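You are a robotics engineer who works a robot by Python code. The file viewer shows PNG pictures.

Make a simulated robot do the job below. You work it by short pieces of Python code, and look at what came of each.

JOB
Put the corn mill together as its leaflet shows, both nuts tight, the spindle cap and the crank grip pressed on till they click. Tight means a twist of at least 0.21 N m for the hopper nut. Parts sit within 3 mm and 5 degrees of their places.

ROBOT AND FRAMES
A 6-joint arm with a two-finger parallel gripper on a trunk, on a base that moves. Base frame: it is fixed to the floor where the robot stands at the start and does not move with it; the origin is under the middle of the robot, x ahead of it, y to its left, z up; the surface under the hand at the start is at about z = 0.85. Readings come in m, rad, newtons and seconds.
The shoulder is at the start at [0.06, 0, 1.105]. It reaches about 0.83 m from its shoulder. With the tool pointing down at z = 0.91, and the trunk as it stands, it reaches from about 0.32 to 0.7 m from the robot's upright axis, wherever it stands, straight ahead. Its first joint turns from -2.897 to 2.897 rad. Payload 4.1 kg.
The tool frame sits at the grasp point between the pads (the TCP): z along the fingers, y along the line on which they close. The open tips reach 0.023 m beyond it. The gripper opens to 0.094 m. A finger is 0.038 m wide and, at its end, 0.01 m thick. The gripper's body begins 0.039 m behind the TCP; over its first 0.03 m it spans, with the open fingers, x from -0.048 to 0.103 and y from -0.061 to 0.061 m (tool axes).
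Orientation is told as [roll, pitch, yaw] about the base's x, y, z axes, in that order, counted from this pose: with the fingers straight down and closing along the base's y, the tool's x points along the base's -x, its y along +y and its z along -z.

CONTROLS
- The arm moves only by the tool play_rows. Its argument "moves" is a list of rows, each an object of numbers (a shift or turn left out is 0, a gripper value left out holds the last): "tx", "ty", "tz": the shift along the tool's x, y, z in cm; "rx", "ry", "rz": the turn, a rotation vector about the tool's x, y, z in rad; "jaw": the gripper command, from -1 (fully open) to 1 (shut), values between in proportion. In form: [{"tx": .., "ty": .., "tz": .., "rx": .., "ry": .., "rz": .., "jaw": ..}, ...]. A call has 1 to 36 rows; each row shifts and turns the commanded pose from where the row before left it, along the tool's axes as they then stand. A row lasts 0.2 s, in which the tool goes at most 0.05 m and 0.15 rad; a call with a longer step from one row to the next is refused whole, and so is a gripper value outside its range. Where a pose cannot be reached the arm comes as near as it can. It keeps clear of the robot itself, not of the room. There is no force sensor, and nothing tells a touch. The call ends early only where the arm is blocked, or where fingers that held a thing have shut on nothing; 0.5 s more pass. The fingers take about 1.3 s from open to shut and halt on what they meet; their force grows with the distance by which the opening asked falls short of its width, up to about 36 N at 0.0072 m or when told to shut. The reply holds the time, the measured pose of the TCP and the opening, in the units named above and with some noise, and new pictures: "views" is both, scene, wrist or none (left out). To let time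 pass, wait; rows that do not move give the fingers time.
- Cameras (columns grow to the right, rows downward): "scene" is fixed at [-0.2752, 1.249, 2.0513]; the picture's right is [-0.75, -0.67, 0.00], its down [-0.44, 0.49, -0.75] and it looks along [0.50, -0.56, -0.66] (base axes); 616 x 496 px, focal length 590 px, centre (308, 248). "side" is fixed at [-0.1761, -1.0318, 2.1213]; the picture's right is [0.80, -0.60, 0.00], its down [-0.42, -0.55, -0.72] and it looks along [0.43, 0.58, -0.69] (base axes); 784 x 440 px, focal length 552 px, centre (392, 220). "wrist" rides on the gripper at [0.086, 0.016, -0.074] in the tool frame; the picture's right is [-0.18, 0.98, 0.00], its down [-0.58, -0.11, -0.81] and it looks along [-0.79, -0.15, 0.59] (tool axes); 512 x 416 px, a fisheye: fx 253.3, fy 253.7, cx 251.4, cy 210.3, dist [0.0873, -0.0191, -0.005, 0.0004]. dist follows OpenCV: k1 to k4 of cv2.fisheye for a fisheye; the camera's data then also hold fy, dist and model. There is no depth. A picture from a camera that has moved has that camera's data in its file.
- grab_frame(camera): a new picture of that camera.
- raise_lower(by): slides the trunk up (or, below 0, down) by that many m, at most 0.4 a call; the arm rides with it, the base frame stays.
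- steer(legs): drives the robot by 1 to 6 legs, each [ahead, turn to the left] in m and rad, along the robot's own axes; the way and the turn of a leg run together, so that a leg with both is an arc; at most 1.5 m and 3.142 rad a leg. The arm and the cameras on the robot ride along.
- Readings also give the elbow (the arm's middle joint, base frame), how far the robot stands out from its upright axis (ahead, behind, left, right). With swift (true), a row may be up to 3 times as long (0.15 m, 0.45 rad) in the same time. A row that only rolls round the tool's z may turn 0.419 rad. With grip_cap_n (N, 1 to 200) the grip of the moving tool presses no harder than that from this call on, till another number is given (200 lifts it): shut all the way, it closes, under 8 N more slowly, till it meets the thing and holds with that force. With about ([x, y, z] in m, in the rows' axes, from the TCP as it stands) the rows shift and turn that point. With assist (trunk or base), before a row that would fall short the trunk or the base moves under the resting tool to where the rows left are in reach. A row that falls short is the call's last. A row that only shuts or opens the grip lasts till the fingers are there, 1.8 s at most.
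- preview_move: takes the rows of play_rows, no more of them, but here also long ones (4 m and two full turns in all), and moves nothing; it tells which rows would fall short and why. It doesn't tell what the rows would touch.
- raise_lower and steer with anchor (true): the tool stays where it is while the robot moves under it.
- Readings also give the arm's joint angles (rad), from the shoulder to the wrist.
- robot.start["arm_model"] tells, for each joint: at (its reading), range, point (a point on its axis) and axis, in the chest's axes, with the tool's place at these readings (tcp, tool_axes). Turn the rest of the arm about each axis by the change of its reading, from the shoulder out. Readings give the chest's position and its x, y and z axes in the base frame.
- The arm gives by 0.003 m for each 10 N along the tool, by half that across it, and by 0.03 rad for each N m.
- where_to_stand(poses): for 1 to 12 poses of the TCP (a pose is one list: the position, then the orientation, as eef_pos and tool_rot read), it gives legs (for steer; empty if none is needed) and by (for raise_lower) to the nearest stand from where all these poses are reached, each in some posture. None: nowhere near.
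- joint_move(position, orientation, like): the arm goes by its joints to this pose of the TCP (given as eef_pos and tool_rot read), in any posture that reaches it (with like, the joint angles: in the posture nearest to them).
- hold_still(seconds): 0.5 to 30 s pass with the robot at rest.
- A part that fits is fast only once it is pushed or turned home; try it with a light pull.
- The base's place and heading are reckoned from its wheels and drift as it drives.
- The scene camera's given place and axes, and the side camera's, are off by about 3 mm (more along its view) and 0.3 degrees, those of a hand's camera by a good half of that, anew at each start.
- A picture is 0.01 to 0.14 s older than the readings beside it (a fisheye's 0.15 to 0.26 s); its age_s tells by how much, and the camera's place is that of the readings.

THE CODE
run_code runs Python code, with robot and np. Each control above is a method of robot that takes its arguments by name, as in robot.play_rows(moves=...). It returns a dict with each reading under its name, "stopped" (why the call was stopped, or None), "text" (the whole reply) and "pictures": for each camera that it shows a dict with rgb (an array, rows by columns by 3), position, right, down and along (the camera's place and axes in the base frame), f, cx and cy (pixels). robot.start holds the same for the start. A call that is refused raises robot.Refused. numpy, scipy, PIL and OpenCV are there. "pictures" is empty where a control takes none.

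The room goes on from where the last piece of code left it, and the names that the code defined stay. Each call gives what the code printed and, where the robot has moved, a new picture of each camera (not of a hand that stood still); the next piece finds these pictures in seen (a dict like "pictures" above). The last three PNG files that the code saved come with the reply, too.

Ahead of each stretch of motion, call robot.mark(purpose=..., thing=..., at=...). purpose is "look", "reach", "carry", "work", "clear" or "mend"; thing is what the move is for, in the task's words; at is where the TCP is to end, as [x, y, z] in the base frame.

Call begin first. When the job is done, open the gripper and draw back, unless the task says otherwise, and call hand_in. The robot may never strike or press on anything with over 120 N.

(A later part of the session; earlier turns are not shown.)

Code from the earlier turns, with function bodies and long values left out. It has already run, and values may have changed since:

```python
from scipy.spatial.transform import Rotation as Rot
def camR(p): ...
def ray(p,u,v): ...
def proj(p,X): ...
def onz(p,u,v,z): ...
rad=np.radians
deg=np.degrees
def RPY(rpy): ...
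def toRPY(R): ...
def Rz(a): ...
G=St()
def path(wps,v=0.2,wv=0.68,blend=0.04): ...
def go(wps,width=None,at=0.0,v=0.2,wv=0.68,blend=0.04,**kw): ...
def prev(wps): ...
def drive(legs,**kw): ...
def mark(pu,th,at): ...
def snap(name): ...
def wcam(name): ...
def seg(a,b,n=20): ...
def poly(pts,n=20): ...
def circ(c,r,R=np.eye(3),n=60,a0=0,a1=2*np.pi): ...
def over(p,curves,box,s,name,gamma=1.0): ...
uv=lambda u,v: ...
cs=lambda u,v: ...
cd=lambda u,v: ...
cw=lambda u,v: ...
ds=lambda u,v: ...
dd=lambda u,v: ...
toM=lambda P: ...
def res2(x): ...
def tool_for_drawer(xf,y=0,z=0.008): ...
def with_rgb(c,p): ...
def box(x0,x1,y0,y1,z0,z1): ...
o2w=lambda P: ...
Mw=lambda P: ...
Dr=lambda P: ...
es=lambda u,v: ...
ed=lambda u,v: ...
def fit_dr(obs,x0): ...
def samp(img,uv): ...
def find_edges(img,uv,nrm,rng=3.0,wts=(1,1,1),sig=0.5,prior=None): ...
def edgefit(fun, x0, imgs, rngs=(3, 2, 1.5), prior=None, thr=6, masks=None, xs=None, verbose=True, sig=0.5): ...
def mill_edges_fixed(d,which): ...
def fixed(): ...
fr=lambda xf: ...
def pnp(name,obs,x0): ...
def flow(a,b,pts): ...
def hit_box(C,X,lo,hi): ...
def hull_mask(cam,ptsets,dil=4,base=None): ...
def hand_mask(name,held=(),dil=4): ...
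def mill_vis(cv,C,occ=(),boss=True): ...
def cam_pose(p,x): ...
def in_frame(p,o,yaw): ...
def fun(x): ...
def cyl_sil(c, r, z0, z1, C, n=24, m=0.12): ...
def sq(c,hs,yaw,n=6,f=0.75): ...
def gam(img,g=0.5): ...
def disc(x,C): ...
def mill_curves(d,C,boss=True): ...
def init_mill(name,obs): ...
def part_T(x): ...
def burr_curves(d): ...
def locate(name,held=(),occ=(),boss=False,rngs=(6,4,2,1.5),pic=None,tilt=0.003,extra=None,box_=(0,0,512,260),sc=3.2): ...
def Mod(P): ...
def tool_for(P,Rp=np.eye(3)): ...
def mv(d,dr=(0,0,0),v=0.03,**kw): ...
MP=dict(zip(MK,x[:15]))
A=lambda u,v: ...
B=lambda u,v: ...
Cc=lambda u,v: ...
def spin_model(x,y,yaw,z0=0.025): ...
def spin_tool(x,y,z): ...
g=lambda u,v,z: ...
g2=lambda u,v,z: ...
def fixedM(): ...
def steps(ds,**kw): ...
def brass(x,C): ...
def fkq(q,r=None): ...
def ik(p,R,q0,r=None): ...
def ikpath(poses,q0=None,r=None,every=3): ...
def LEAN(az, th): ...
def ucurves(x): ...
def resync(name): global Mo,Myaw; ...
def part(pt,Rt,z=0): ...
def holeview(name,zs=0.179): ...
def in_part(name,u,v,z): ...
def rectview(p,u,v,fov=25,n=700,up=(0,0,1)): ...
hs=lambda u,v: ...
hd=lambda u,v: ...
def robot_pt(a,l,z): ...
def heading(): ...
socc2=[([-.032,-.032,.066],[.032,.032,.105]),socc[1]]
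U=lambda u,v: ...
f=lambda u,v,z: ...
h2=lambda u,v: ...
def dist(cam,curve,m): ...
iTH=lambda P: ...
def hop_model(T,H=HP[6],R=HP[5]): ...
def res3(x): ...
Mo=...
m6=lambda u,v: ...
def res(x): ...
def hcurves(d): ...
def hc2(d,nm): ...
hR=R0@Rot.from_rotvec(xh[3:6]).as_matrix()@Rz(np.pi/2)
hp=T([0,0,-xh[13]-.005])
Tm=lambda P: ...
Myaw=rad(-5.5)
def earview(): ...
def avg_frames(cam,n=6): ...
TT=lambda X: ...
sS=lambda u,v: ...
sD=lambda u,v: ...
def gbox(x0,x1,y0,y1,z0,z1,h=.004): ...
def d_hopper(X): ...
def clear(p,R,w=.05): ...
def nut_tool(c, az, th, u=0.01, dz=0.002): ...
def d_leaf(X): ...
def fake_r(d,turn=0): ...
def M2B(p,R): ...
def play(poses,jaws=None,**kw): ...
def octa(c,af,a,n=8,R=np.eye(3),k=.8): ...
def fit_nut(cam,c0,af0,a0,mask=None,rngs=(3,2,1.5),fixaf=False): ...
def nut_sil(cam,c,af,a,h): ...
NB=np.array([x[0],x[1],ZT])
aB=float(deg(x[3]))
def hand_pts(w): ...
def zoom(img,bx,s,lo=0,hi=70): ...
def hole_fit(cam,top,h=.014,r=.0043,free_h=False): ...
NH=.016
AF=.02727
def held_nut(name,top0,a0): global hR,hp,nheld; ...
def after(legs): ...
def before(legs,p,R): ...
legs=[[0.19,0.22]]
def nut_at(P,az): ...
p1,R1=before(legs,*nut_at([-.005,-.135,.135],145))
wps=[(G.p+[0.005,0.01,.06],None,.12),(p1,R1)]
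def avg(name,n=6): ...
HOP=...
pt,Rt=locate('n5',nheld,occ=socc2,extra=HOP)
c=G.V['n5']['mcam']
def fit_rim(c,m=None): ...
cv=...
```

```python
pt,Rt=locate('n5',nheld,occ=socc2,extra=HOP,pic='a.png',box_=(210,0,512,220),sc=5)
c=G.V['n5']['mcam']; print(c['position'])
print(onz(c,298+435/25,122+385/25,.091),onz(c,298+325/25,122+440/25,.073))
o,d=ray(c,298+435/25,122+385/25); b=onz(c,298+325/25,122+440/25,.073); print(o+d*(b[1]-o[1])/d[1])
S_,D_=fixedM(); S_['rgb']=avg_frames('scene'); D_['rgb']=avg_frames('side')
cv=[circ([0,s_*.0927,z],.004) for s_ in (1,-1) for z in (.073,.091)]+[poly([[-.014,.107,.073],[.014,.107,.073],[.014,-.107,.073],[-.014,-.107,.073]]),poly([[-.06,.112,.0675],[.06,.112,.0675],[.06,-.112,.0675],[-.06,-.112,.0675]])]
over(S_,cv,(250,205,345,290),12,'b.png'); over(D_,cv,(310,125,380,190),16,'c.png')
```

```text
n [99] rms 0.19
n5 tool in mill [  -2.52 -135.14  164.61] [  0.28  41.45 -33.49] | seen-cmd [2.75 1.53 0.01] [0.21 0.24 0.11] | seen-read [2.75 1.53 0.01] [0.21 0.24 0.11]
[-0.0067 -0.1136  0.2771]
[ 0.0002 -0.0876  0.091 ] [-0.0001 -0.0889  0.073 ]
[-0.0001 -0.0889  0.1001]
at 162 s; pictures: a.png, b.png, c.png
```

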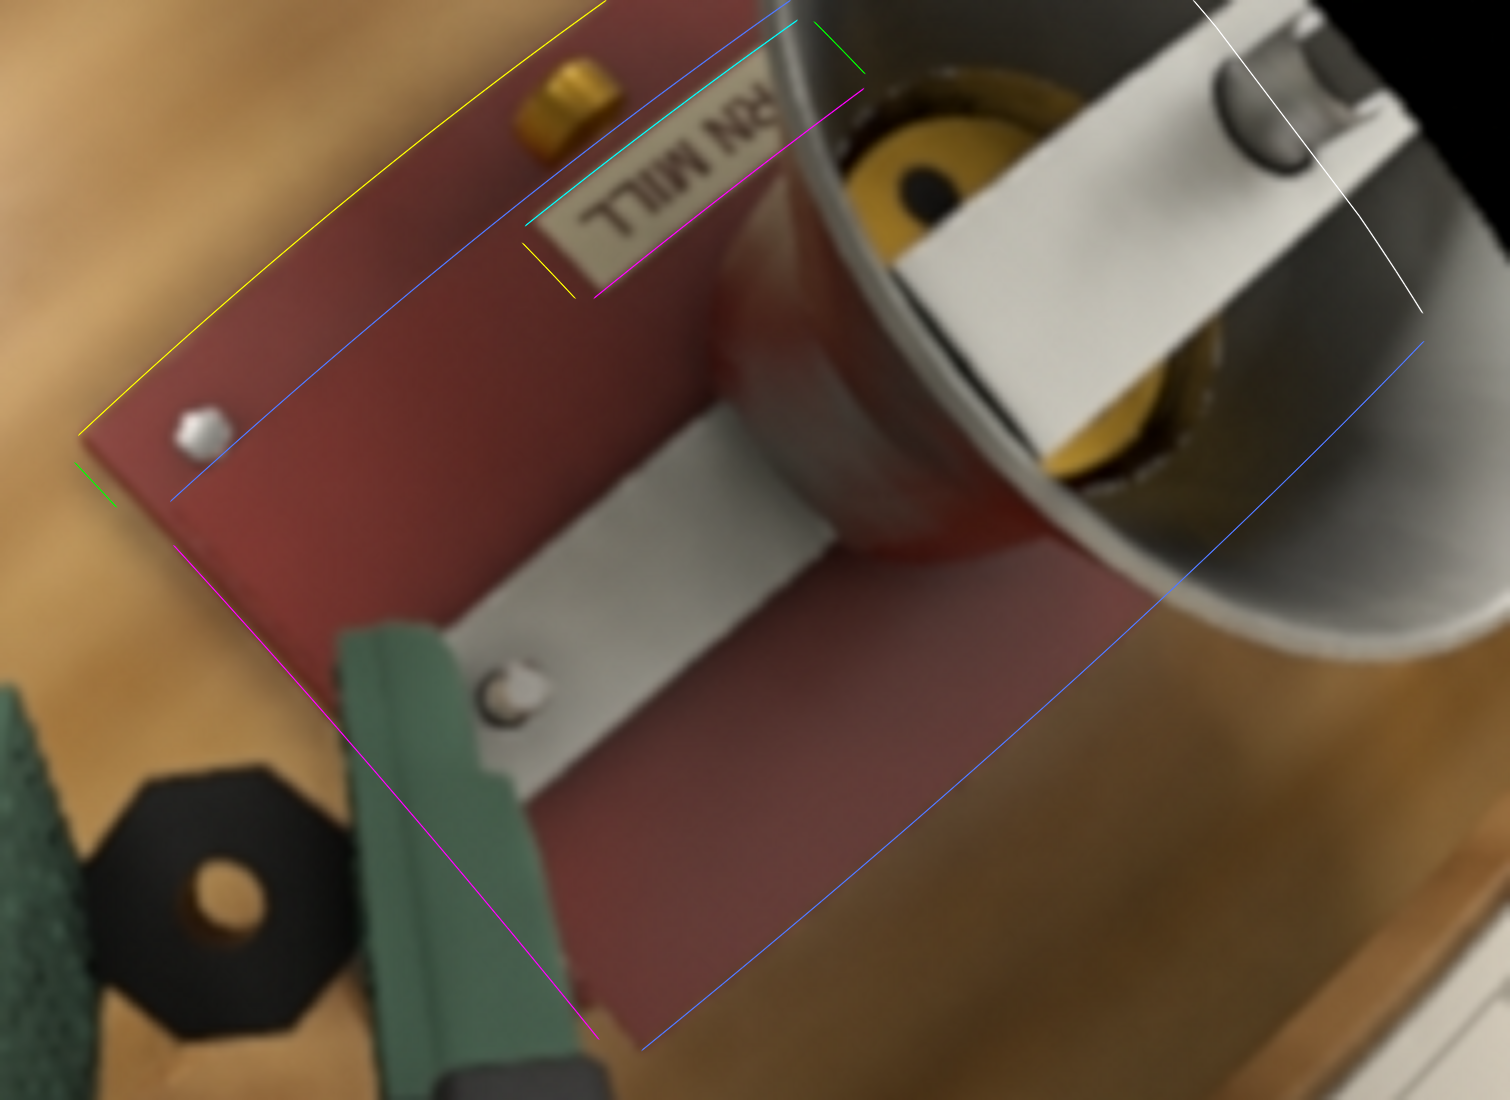

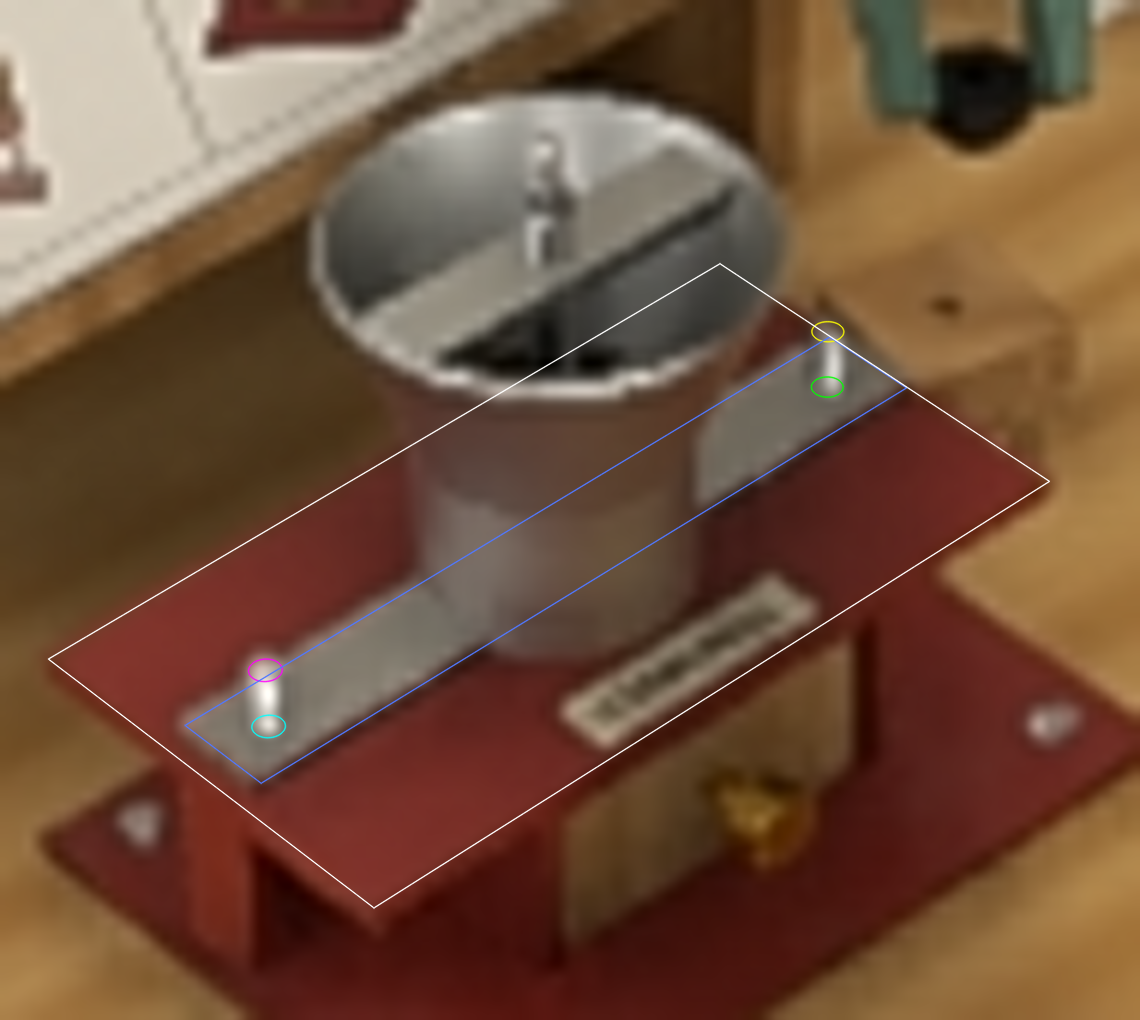

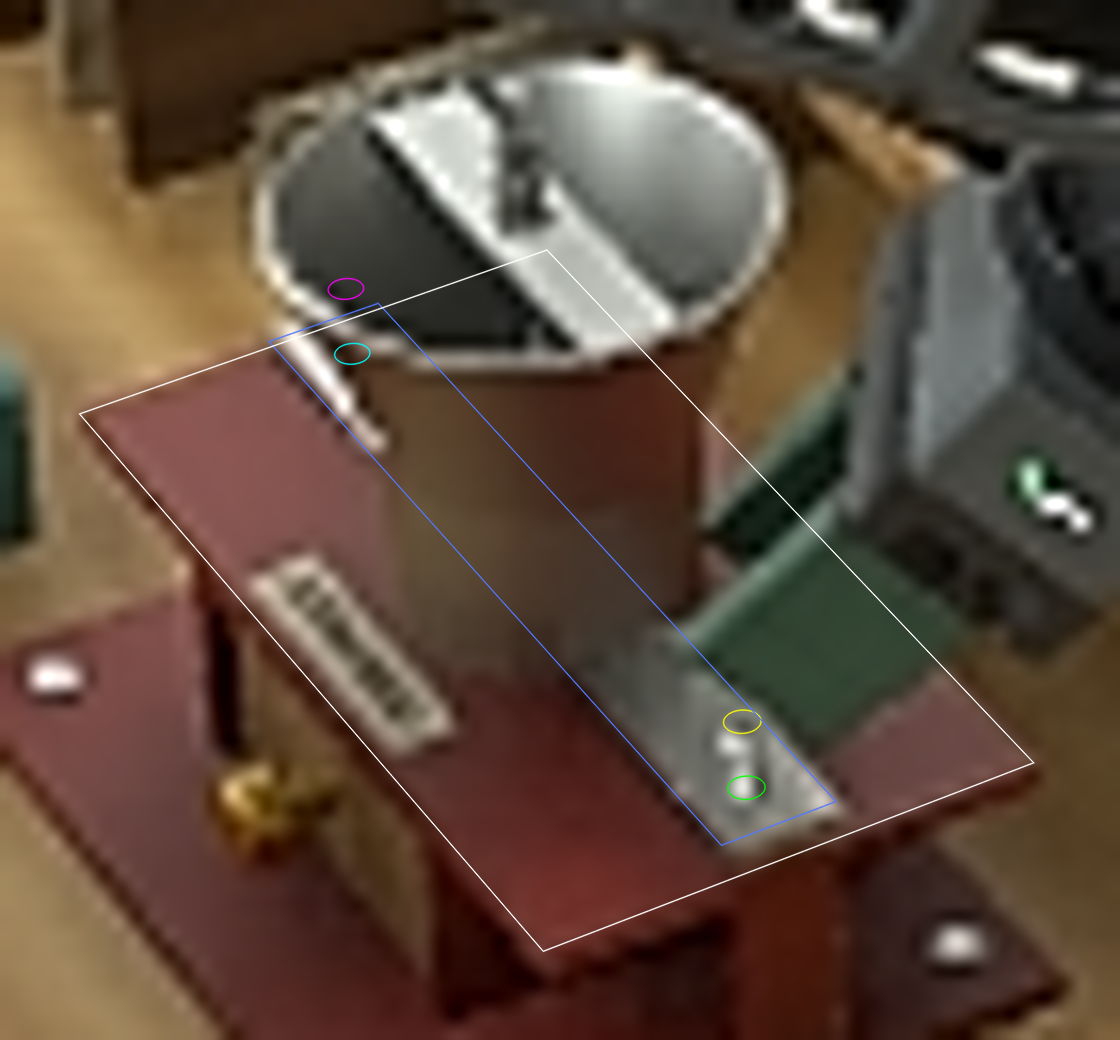

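```python
P5=lambda u,v:(210+u/5,v/5)
Mo,Myaw=init_mill('n5',[([MP['lx0'],-MP['ly'],.0675],P5(537,220)),([MP['lx1'],-MP['ly'],.0675],P5(603,292)),([-.1002,-.115,.006],P5(80,437)),([.06,-.112,.0675],P5(643,1050))])
pt,Rt=locate('n5',nheld,occ=socc2,extra=HOP,rngs=(2,1.5,1.2),pic='a.png',box_=(210,0,512,220),sc=5); resync('n5'); part(pt,Rt)
c=G.V['n5']['mcam']
print(onz(c,298+435/25,122+385/25,.091),onz(c,298+325/25,122+440/25,.073))
m=hand_mask('n5',nheld)
f=lambda x:[circ([x[0],x[1],x[2]],x[3],n=120)]
xr=edgefit(lambda x:[[proj(c,X) for X in f(x)]],[0,0,.167,.056],[c['rgb']],rngs=(2,1.5),masks=[m],prior=lambda x:[(x[3]-.056)/1e-5]); print('rim',xr*1e3)
f=lambda x:[seg([x[0],-.04,.073],[x[1],-.1,.073]),seg([x[2],-.04,.073],[x[3],-.1,.073])]
xe=edgefit(lambda x:[[proj(c,X) for X in f(x)]],[-.014,-.014,.014,.014],[c['rgb']],rngs=(2,1.5),masks=[m]); print('ear',xe*1e3)
over(c,[circ(xr[:3],xr[3])]+f(xe)+[circ([0,-.092,.091],.0035),circ([0,-.092,.073],.0048)],(285,0,512,170),6,'b.png')
```

```text
init [0.6314 0.3007 0.8487] -5.497960661590594 [-0.3  0.1  0.2  0.1 -0.  -0.2  0.1 -0. ]
n [102] rms 0.22
n5 tool in mill [  -2.5  -139.56  164.43] [  0.38  41.5  -33.42] | seen-cmd [ 0.92 -0.16 -0.99] [0.3  0.24 0.12] | seen-read [ 0.92 -0.16 -0.99] [0.3  0.24 0.12]
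mill [0.6307 0.3009 0.8497] -5.612821461090255
part [  -5.54 -137.28  135.73] [  0.79  -0.39 145.4 ]
[ 0.0002 -0.092   0.091 ] [-0.     -0.0932  0.073 ]
n [37] rms 0.11
rim [  0.8298  -1.4548 168.0945  56.    ]
n [34] rms 0.09
ear [-13.8989 -13.8186  14.8254  14.4778]
at 162 s; pictures: a.png, b.png
```

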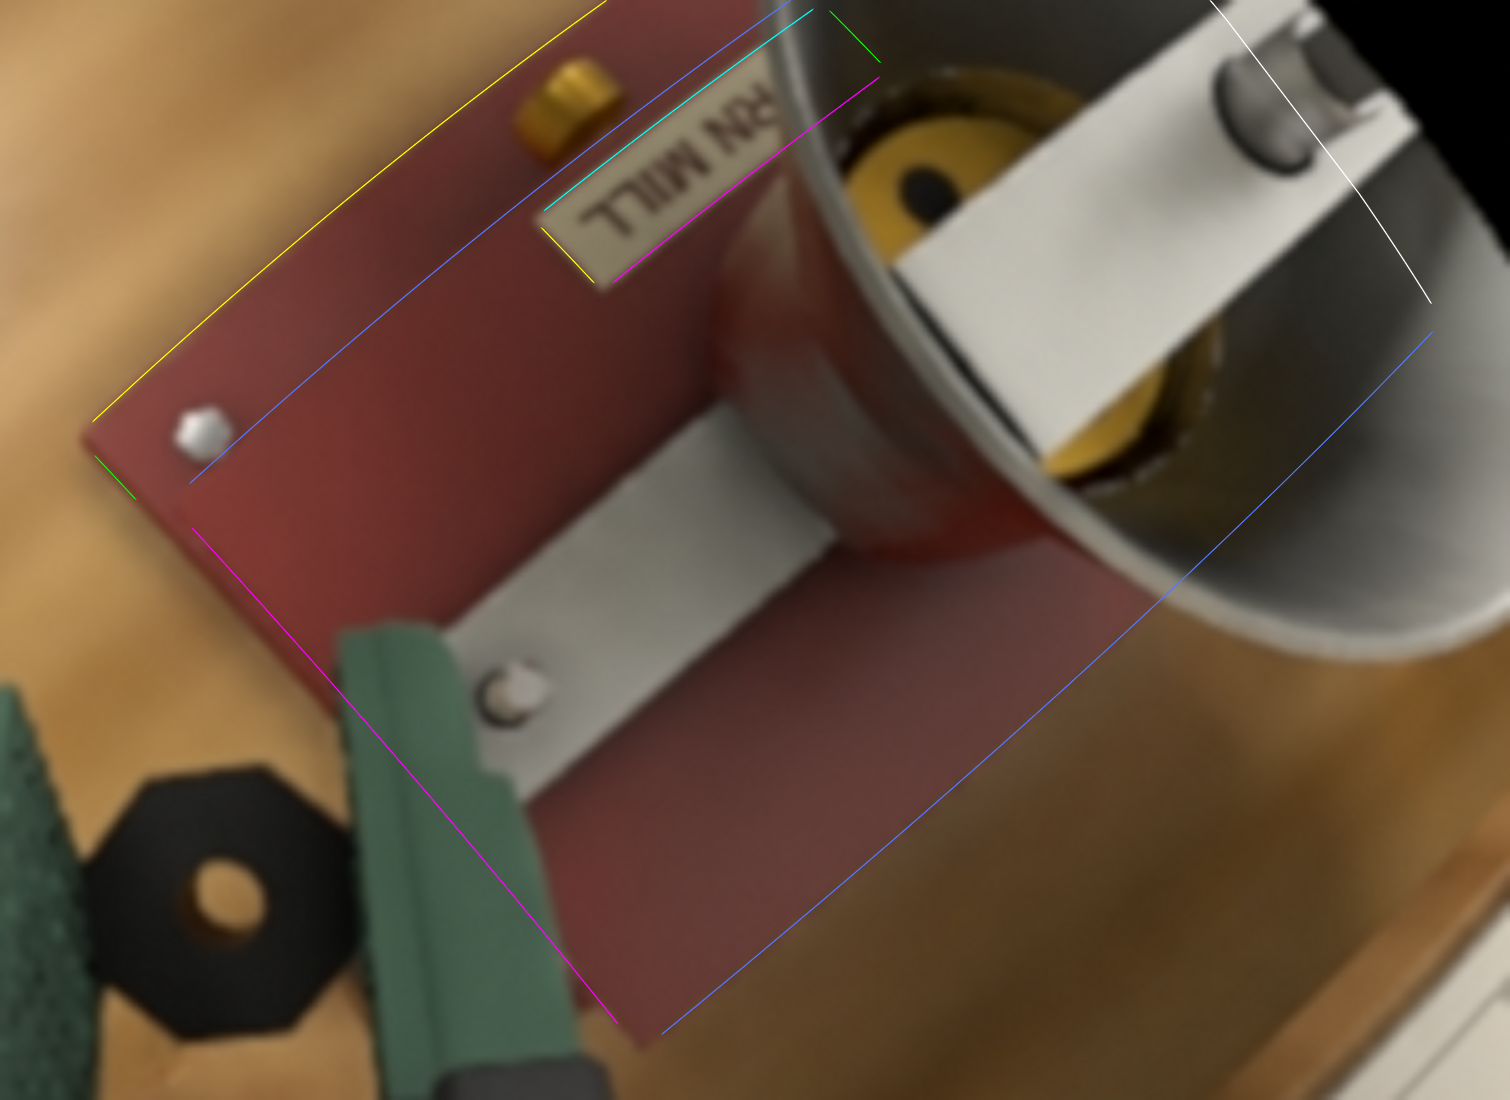

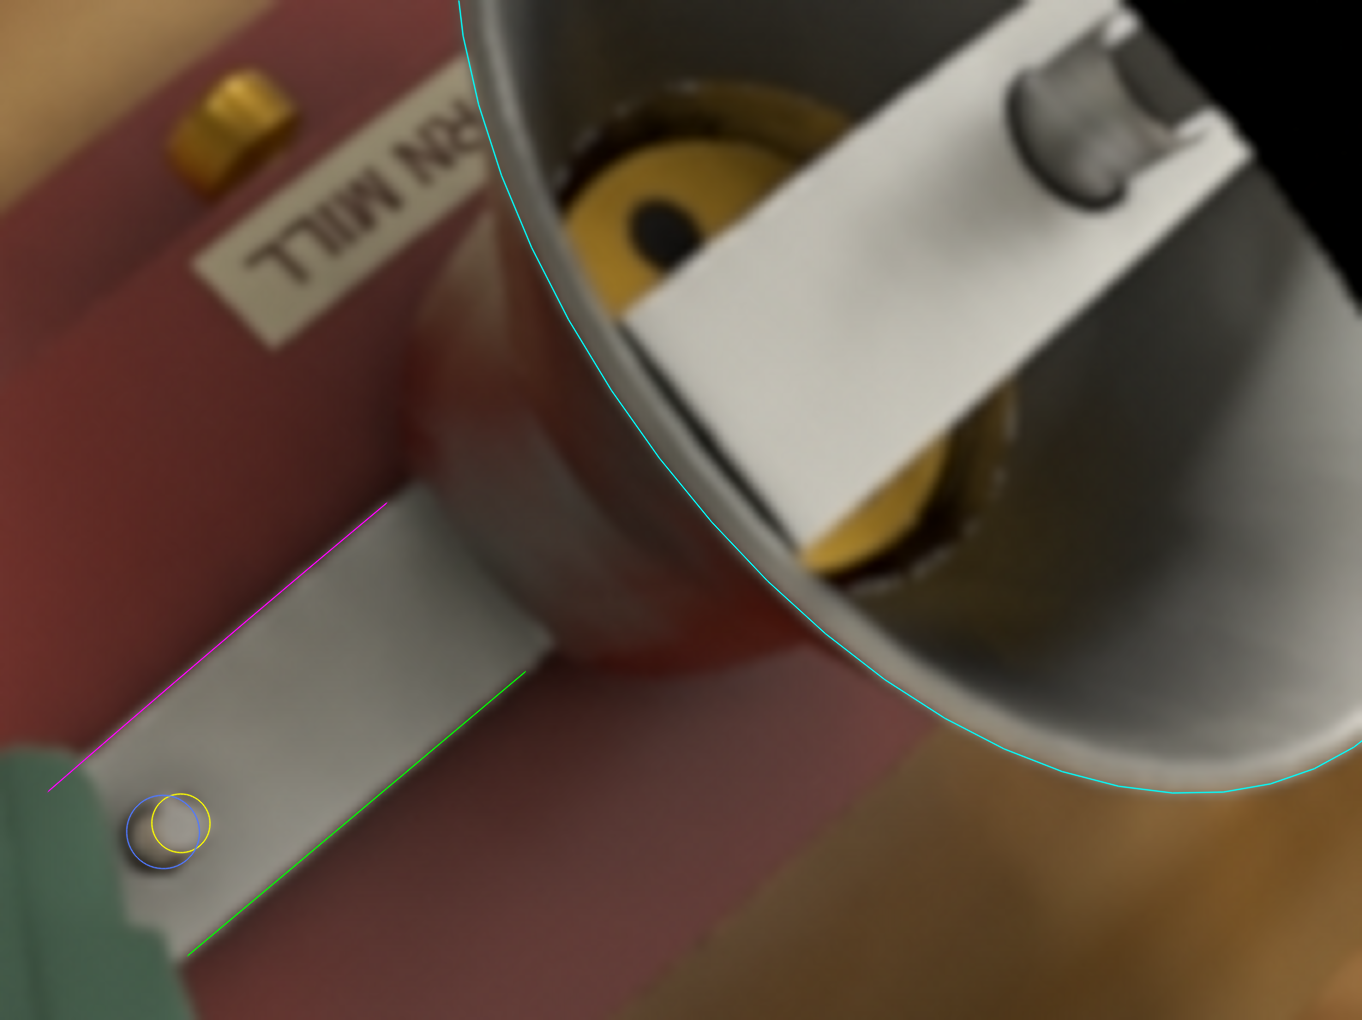

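```python
RIM=xr.copy()
def locate2(name,held=(),rngs=(3,2,1.5),pic=None,tilt=0.003,box_=(120,0,512,260),sc=4,extra=(),rim=True):
    c0=in_frame(wcam(name),Mo,Myaw); mh=hand_mask(name,held); C=c0['position']
    if len(extra): mh&=hull_mask(c0,list(extra),5)
    m1=mh&hull_mask(c0,HOP,4); m2=mh&hull_mask(c0,HOP[:2],4)
    def keep(cv,m):
        out=[]
        for X in cv:
            uv=proj(c0,X); ok=(uv[:,0]>4)&(uv[:,1]>4)&(uv[:,0]<508)&(uv[:,1]<412)&((X-C)@camR(c0)[:,2]>0.01); ok&=m[np.clip(uv[:,1].astype(int),0,415),np.clip(uv[:,0].astype(int),0,511)]
            for run in np.split(np.arange(len(X)),np.where(np.diff(ok))[0]+1):
                if ok[run[0]] and len(run)>2: out.append(X[run])
        return out
    cv=mill_curves(MP,C,False)[:11]; vs=mill_vis(cv,C,()); cv=keep([X[v] for X,v in zip(cv,vs) if v.sum()>2],m1)
    cv+=keep([seg([x_,s*.04,.073],[x_,s*.104,.073],16) for s in (1,-1) for x_ in (-.01385,.0147)],m2)
    if rim: cv+=keep([circ([.0006,-.0005,.168],.0567,n=120)],mh)
    sg=np.array([.01,.01,.005,tilt,tilt,.02])
    x=edgefit(lambda x:[[proj(cam_pose(c0,x),X) for X in cv]],np.zeros(6),[c0['rgb']],rngs=rngs,prior=lambda x:x/sg*0.3,thr=3)
    c_=cam_pose(c0,x); Rt=camR(c_)@G.HER.T; pt=c_['position']-Rt@G.HEp; V=G.V[name]; V['mill']=(pt,Rt); V['mcam']=c_
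    pc=Rz(Myaw).T@(V['cmd'][0]-Mo); Rc=Rz(Myaw).T@V['cmd'][1]
    print(name,'tool in mill',(pt*1e3).round(2),deg(toRPY(Rt)).round(2),'| seen-cmd',((pt-pc)*1e3).round(2),deg(Rot.from_matrix(Rt@Rc.T).as_rotvec()).round(2))
    if pic: over(c_,cv,box_,sc,pic,gamma=.8)
    return pt,Rt
def part(pt,Rt,z=0):
    R=Rt@hR; print('part',((pt+Rt@hp-[0,0,z])*1e3).round(2),'axis tilt deg',deg(R[:2,2]).round(2),'yaw',deg(np.arctan2(R[1,0],R[0,0])).round(2))
SR=np.array([.0001,-.0925,0])
a1=nut_at(SR+[0,-.002,.115],147); a2=nut_at(SR+[0,0,.101],147)
print(clear(*tool_for(SR+[0,0,.101],Rz(rad(147))),w=.03))
prev([a1,a2]); go([(*a1,.08),(*a2,.04)],blend=.025)
snap('n6'); avg('n6'); pt,Rt=locate2('n6',nheld,pic='a.png'); part(pt,Rt)
c=G.V['n6']['mcam']; Tn=lambda X: pt+(hp+X@hR.T)@Rt.T
over(c,[Tn(circ([0,0,NH],.0043)),Tn(circ([0,0,0],.0043)),circ(SR+[0,0,.092],.0035)],(240,164,272,196),25,'b.png',gamma=.7)
```

```text
{'f': (14, 76), 'body': (11, 58), 'blk': (60, 52), 'cam': (52, 105), 'cyl': (64, 40)}
every row is in reach
t 163.9 pos [0.6264 0.2061 0.9786] rpy [  0.17  40.68 -37.59] w 0.0285 | err mm [ 2.  -0.5 -0.8] deg [-0.14 -0.11 -0.01] | fk-meas [-1.4 -0.3  0.2]
   q [ 95.5  67.1   0.   51.6  10.6 100.7  14.2] base [0.1319, 0.3044, 1.295] trunk [-0.585, 0.005]  
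n6 cam in tool [ 0.0874  0.0169 -0.0736] [-38.75 -46.88  92.26]
n [113] rms 0.23
n6 tool in mill [  3.33 -93.72 130.35] [  0.35  40.94 -31.75] | seen-cmd [0.38 0.75 0.61] [0.12 0.02 0.1 ]
part [  0.46 -91.69 101.61] axis tilt deg [ 0.02 -0.12] yaw 147.1
at 164 s; pictures: scene, wrist, side, a.png, b.png
```

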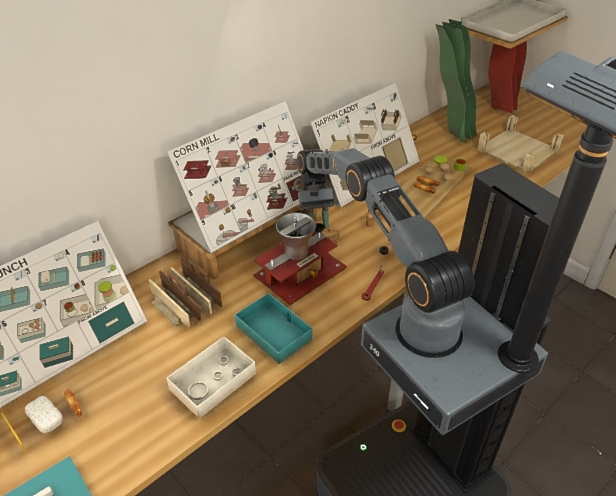

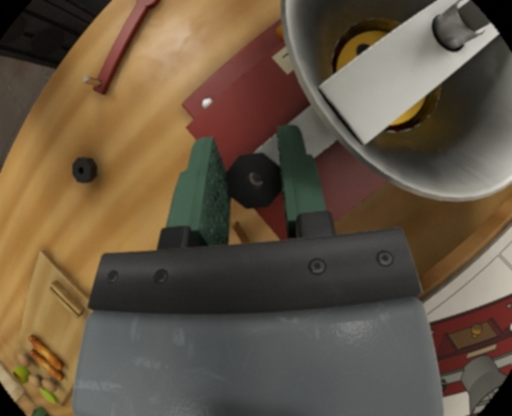

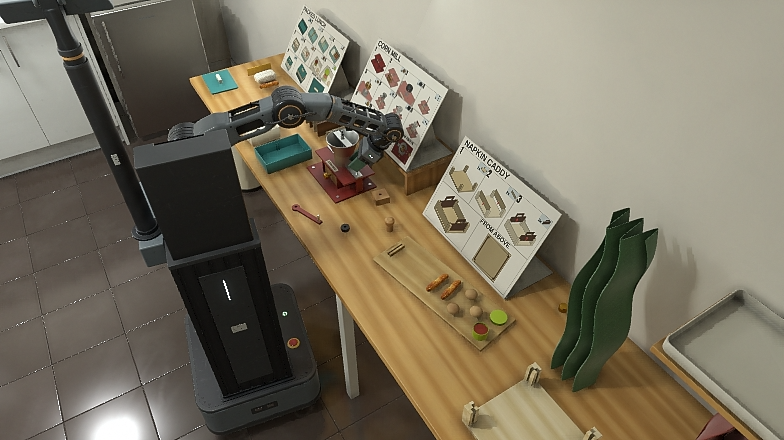

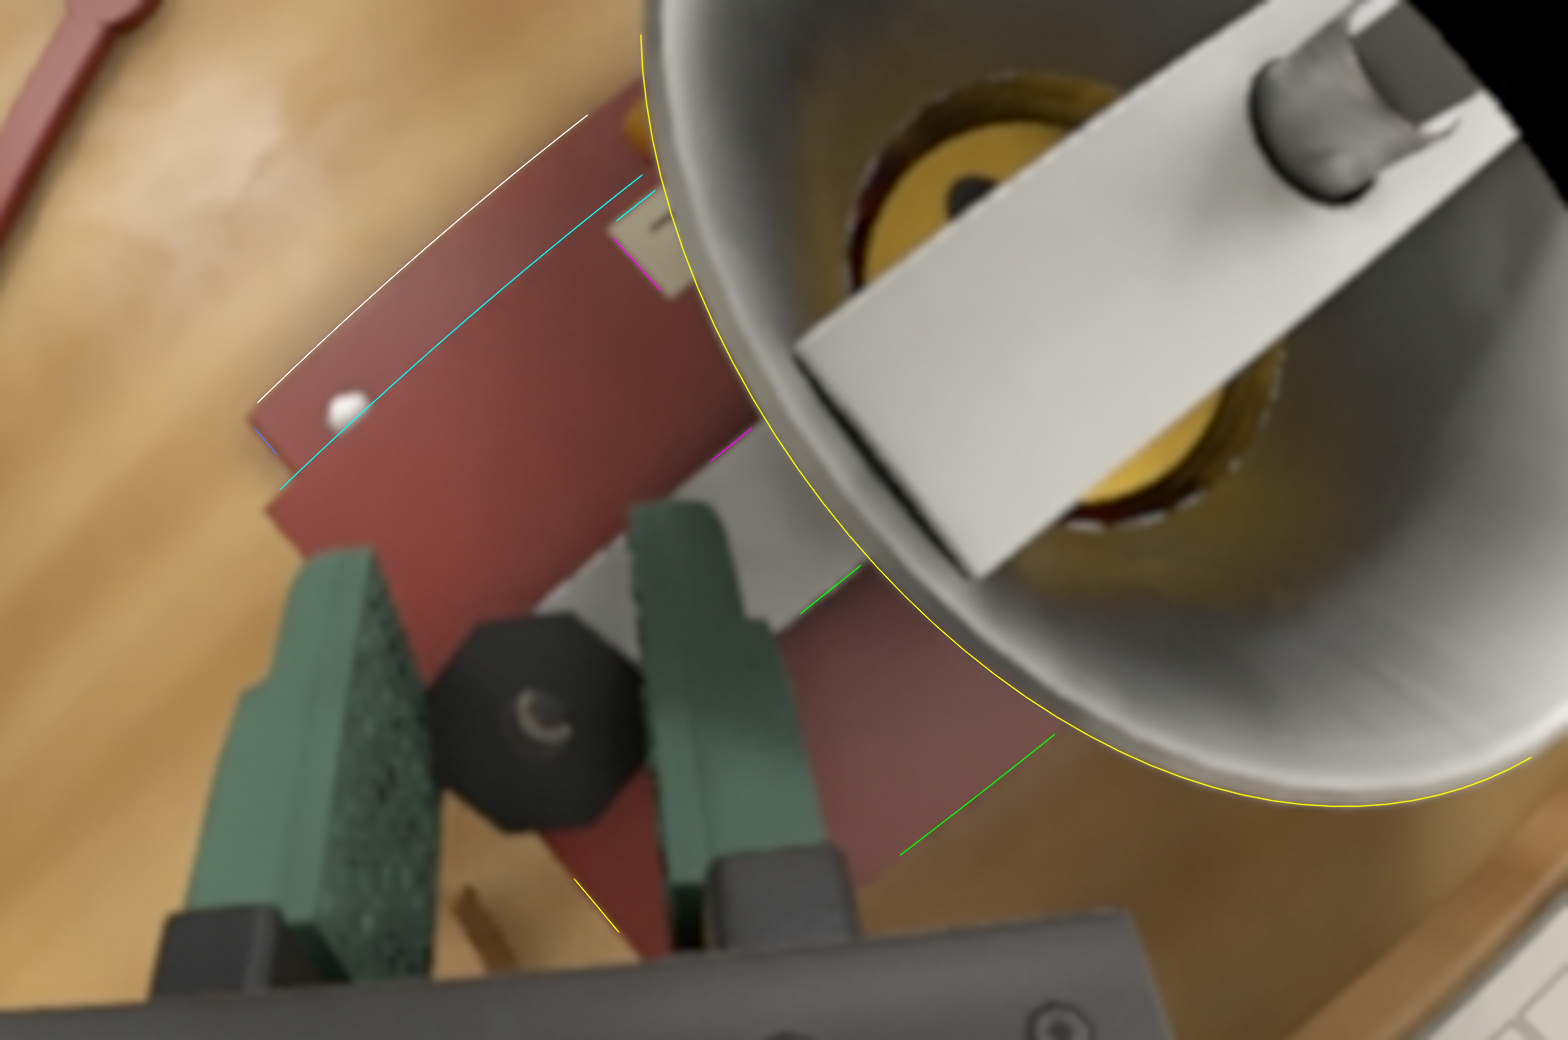

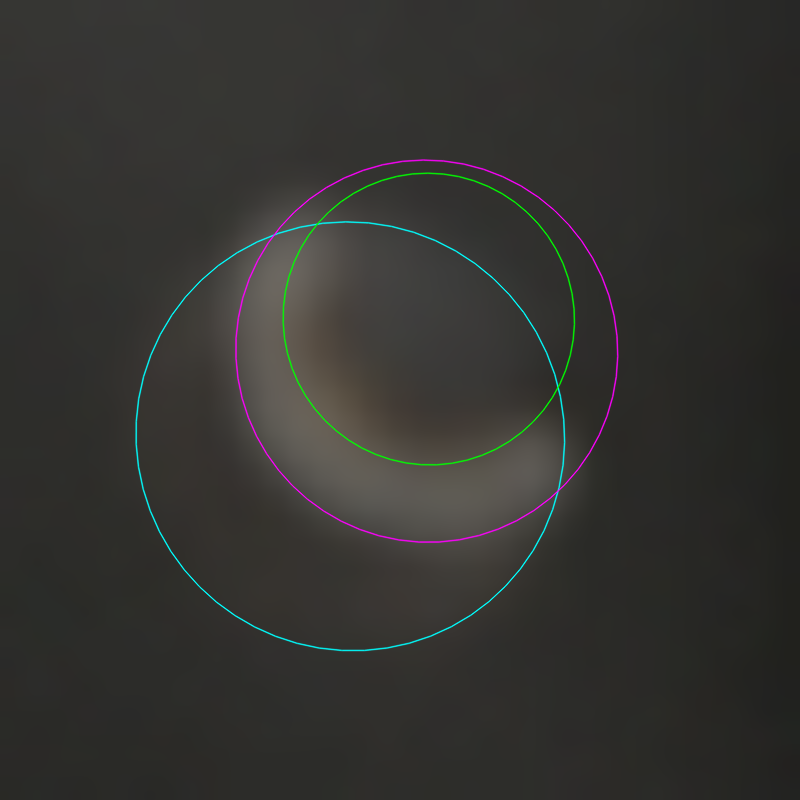

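```python
def look_nut(name,pic=True):
    snap(name); avg(name,4); pt,Rt=locate2(name,nheld); part(pt,Rt); c=G.V[name]['mcam']
    R=Rt@hR; top=pt+Rt@hp+R[:,2]*NH
    x,cv=fit_nut(c,top,AF,np.arctan2(R[1,0],R[0,0]),mask=hand_mask(name,dil=1),rngs=(4,3,2),fixaf=True)
    if pic: over(c,cv+[circ(x[:3],.0043),circ([ST[0],ST[1],.092],.0031)],(200,120,320,240),8,'b.png',gamma=.6)
    return pt,Rt,x
ST=SR=np.array([.0001,-.092,0])
steps([[-.2,-.1,-1],[-.35,-.2,-3.5],[-.35,-.2,-6.5],[-.35,-.2,-9],[-.35,-.2,-11],[-.35,-.2,-12.5],[-.35,-.2,-13.5]])
pt,Rt,x=look_nut('n7')
```

```text
t 165.6 pos [0.6253 0.2058 0.9666] rpy [  0.17  40.68 -37.59] w 0.0285 | err mm [ 1.2 -0.7  0.7] deg [-0.14 -0.11 -0.01] | fk-meas [-0.6  0.3 -1.5]
   q [95.5 68.6  0.  51.2 10.6 99.7 14. ] base [0.1319, 0.3044, 1.295] trunk [-0.585, 0.005]  
n7 cam in tool [ 0.0866  0.016  -0.0733] [-38.73 -46.9   92.25]
n [109] rms 0.22
n7 tool in mill [  2.78 -94.65 116.79] [  1.24  41.31 -31.45] | seen-cmd [0.18 0.02 0.55] [ 0.89 -0.01 -0.18]
part [ -0.06 -92.22  88.08] axis tilt deg [-0.01 -0.89] yaw 146.82
n [41] rms 0.16
nut [ -0.05 -92.35 104.19] 146.68 sd [0.02 0.03 0.13 4.97]
at 166 s; pictures: scene, wrist, side, b.png
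```

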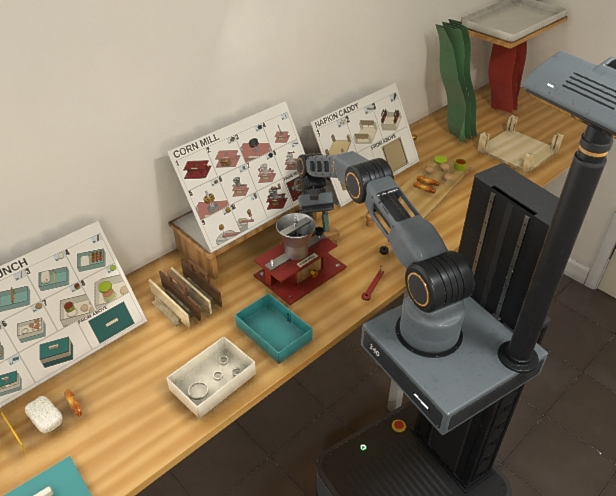

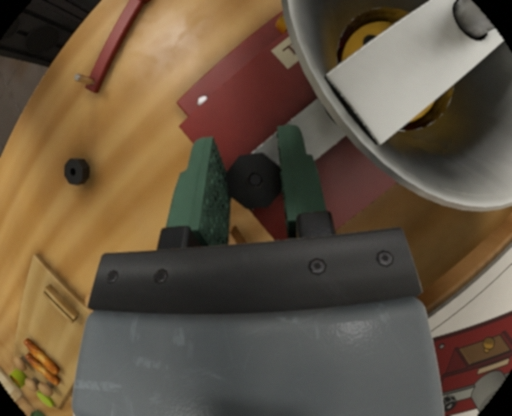

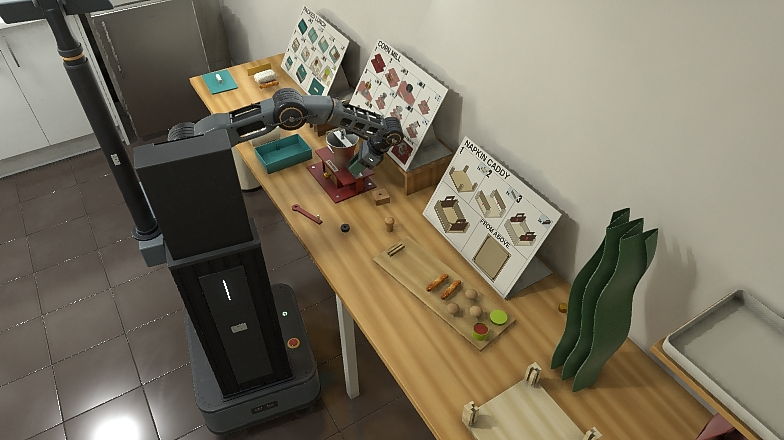

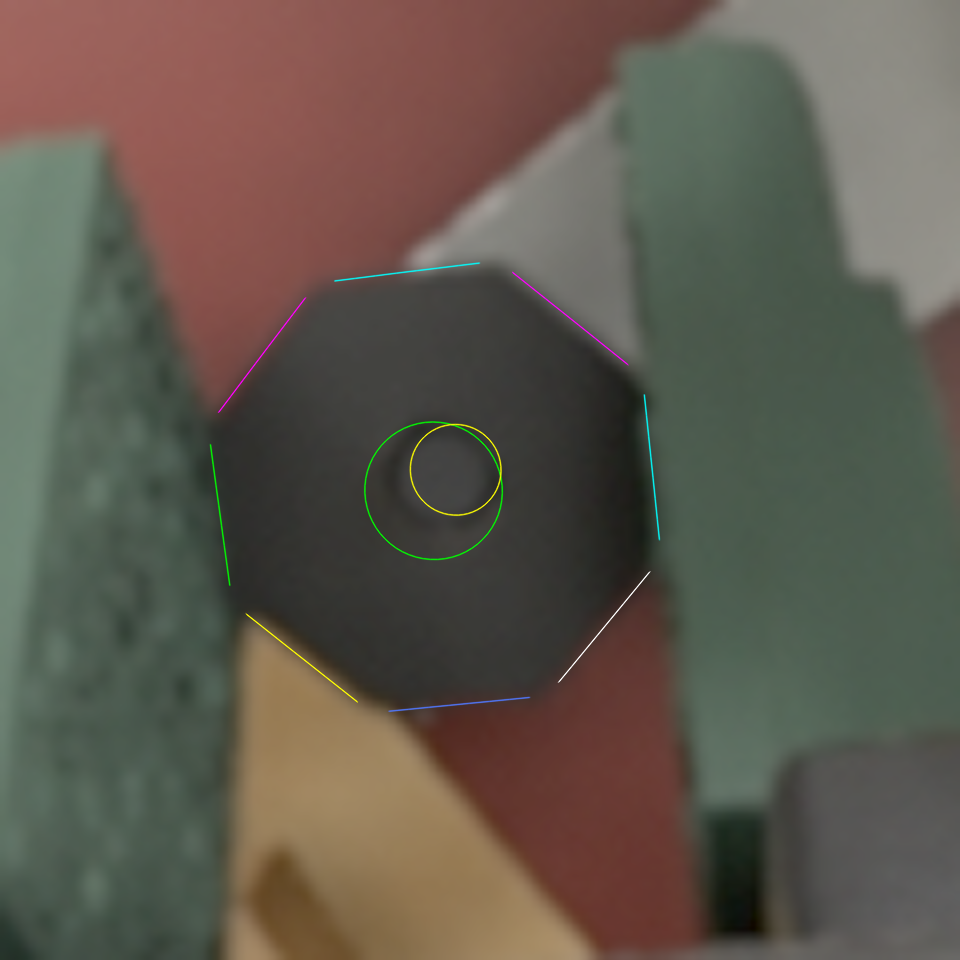

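```python
locate2.__defaults__=((),(3,2,1.5),None,0.0008,(120,0,512,260),4,(),True)
steps([[0,0,-1.5],[0,0,-3],[0,0,-4.5],[0,0,-6]])
pt,Rt,x=look_nut('n8')
```

```text
t 166.7 pos [0.625  0.2055 0.9598] rpy [  0.06  40.62 -37.47] w 0.0285 | err mm [ 0.9 -1.  -0.1] deg [-0.24 -0.1   0.18] | fk-meas [ 0.5 -1.  -0.7]
   q [95.5 69.2  0.  51.  10.5 99.1 13.9] base [0.1319, 0.3044, 1.295] trunk [-0.585, 0.005]  
n8 cam in tool [ 0.0864  0.0162 -0.073 ] [-38.85 -46.77  92.44]
n [116] rms 0.26
n8 tool in mill [  3.07 -93.99 111.5 ] [  0.16  40.76 -32.1 ] | seen-cmd [0.47 0.69 1.26] [-0.09 -0.05 -0.14]
part [  0.25 -92.05  82.76] axis tilt deg [-0.05  0.09] yaw 146.86
n [41] rms 0.17
nut [  0.26 -91.88  99.03] 146.6 sd [0.02 0.03 0.14 5.3 ]
at 167 s; pictures: scene, wrist, side, b.png
```

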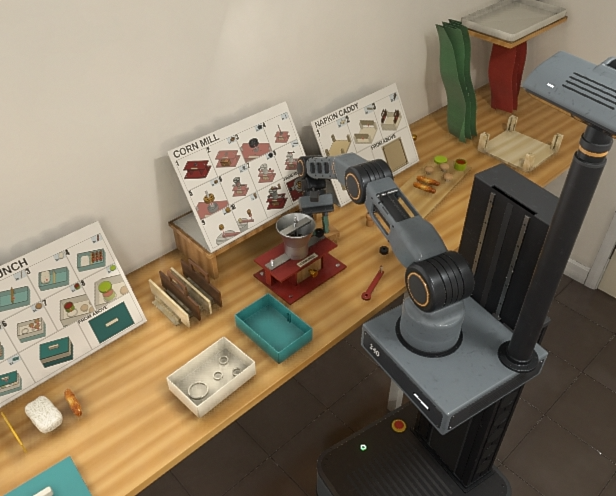

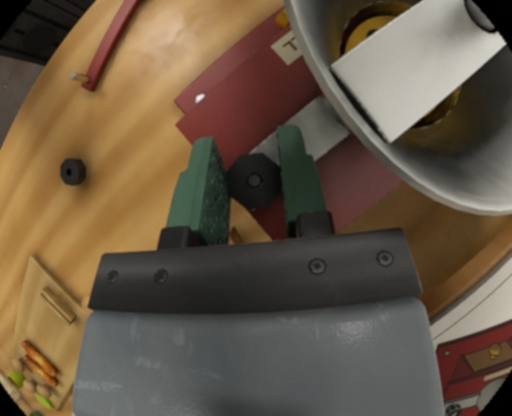

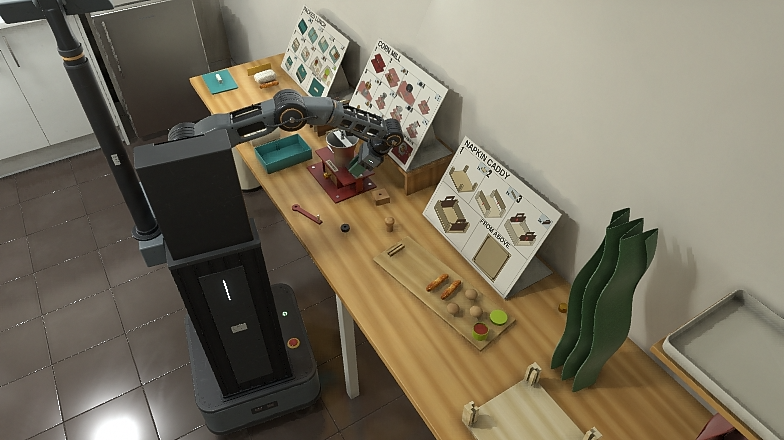

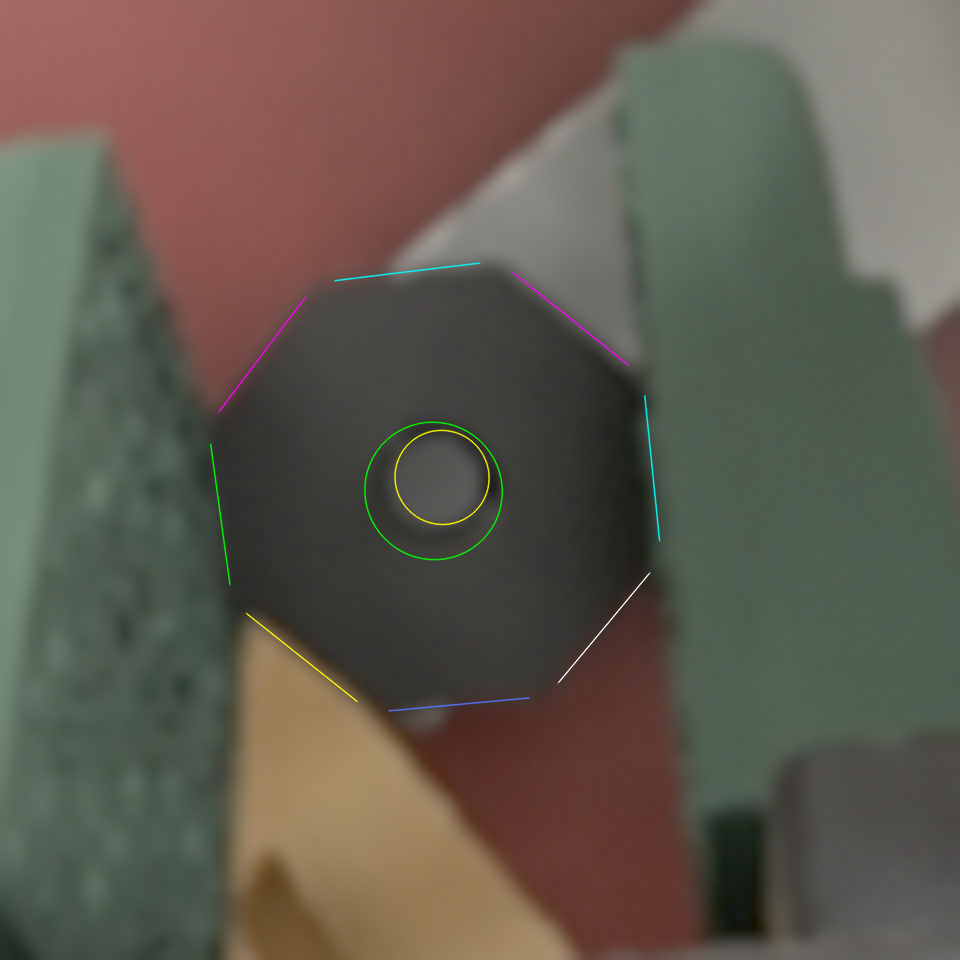

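```python
for k in ('n6','n7','n8'): locate2(k,nheld,rim=False)
steps([[0,0,-1.5],[0,0,-3],[0,0,-4]])
pt,Rt,x=look_nut('n9'); locate2('n9',nheld,rim=False,pic='a.png')
```

```text
n [75] rms 0.25
n6 tool in mill [  3.17 -93.4  130.5 ] [  0.16  40.72 -31.79] | seen-cmd [0.22 1.07 0.76] [-0.11 -0.08  0.18]
n [83] rms 0.18
n7 tool in mill [  3.06 -93.3  117.73] [  0.14  40.72 -31.75] | seen-cmd [0.46 1.38 1.49] [-0.13 -0.07  0.23]
n [89] rms 0.25
n8 tool in mill [  3.2  -93.5  111.57] [  0.03  40.66 -31.93] | seen-cmd [0.6  1.18 1.33] [-0.23 -0.08  0.12]
t 167.5 pos [0.625  0.2055 0.9597] rpy [  0.06  40.62 -37.47] w 0.0286 | err mm [ 0.9 -1.   3.8] deg [-0.24 -0.1   0.18] | fk-meas [-0.2 -1.1  0.1]
   q [95.5 69.5  0.  50.6 10.5 99.3 13.9] base [0.1319, 0.3044, 1.295] trunk [-0.585, 0.005]  
n9 cam in tool [ 0.0864  0.0161 -0.0731] [-38.88 -46.76  92.42]
n [83] rms 0.33
n9 tool in mill [  1.5  -94.86 106.74] [  0.09  40.79 -32.29] | seen-cmd [-1.1  -0.19  0.5 ] [-0.12  0.   -0.28]
part [ -1.34 -92.93  78.  ] axis tilt deg [0.   0.12] yaw 146.72
n [41] rms 0.17
nut [ -1.28 -92.78  94.15] 146.79 sd [0.02 0.03 0.14 5.34]
n [89] rms 0.22
n9 tool in mill [  3.02 -93.78 110.47] [  0.03  40.65 -31.91] | seen-cmd [0.42 0.89 4.22] [-0.23 -0.09  0.14]
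at 168 s; pictures: scene, wrist, side, b.png, a.png
```

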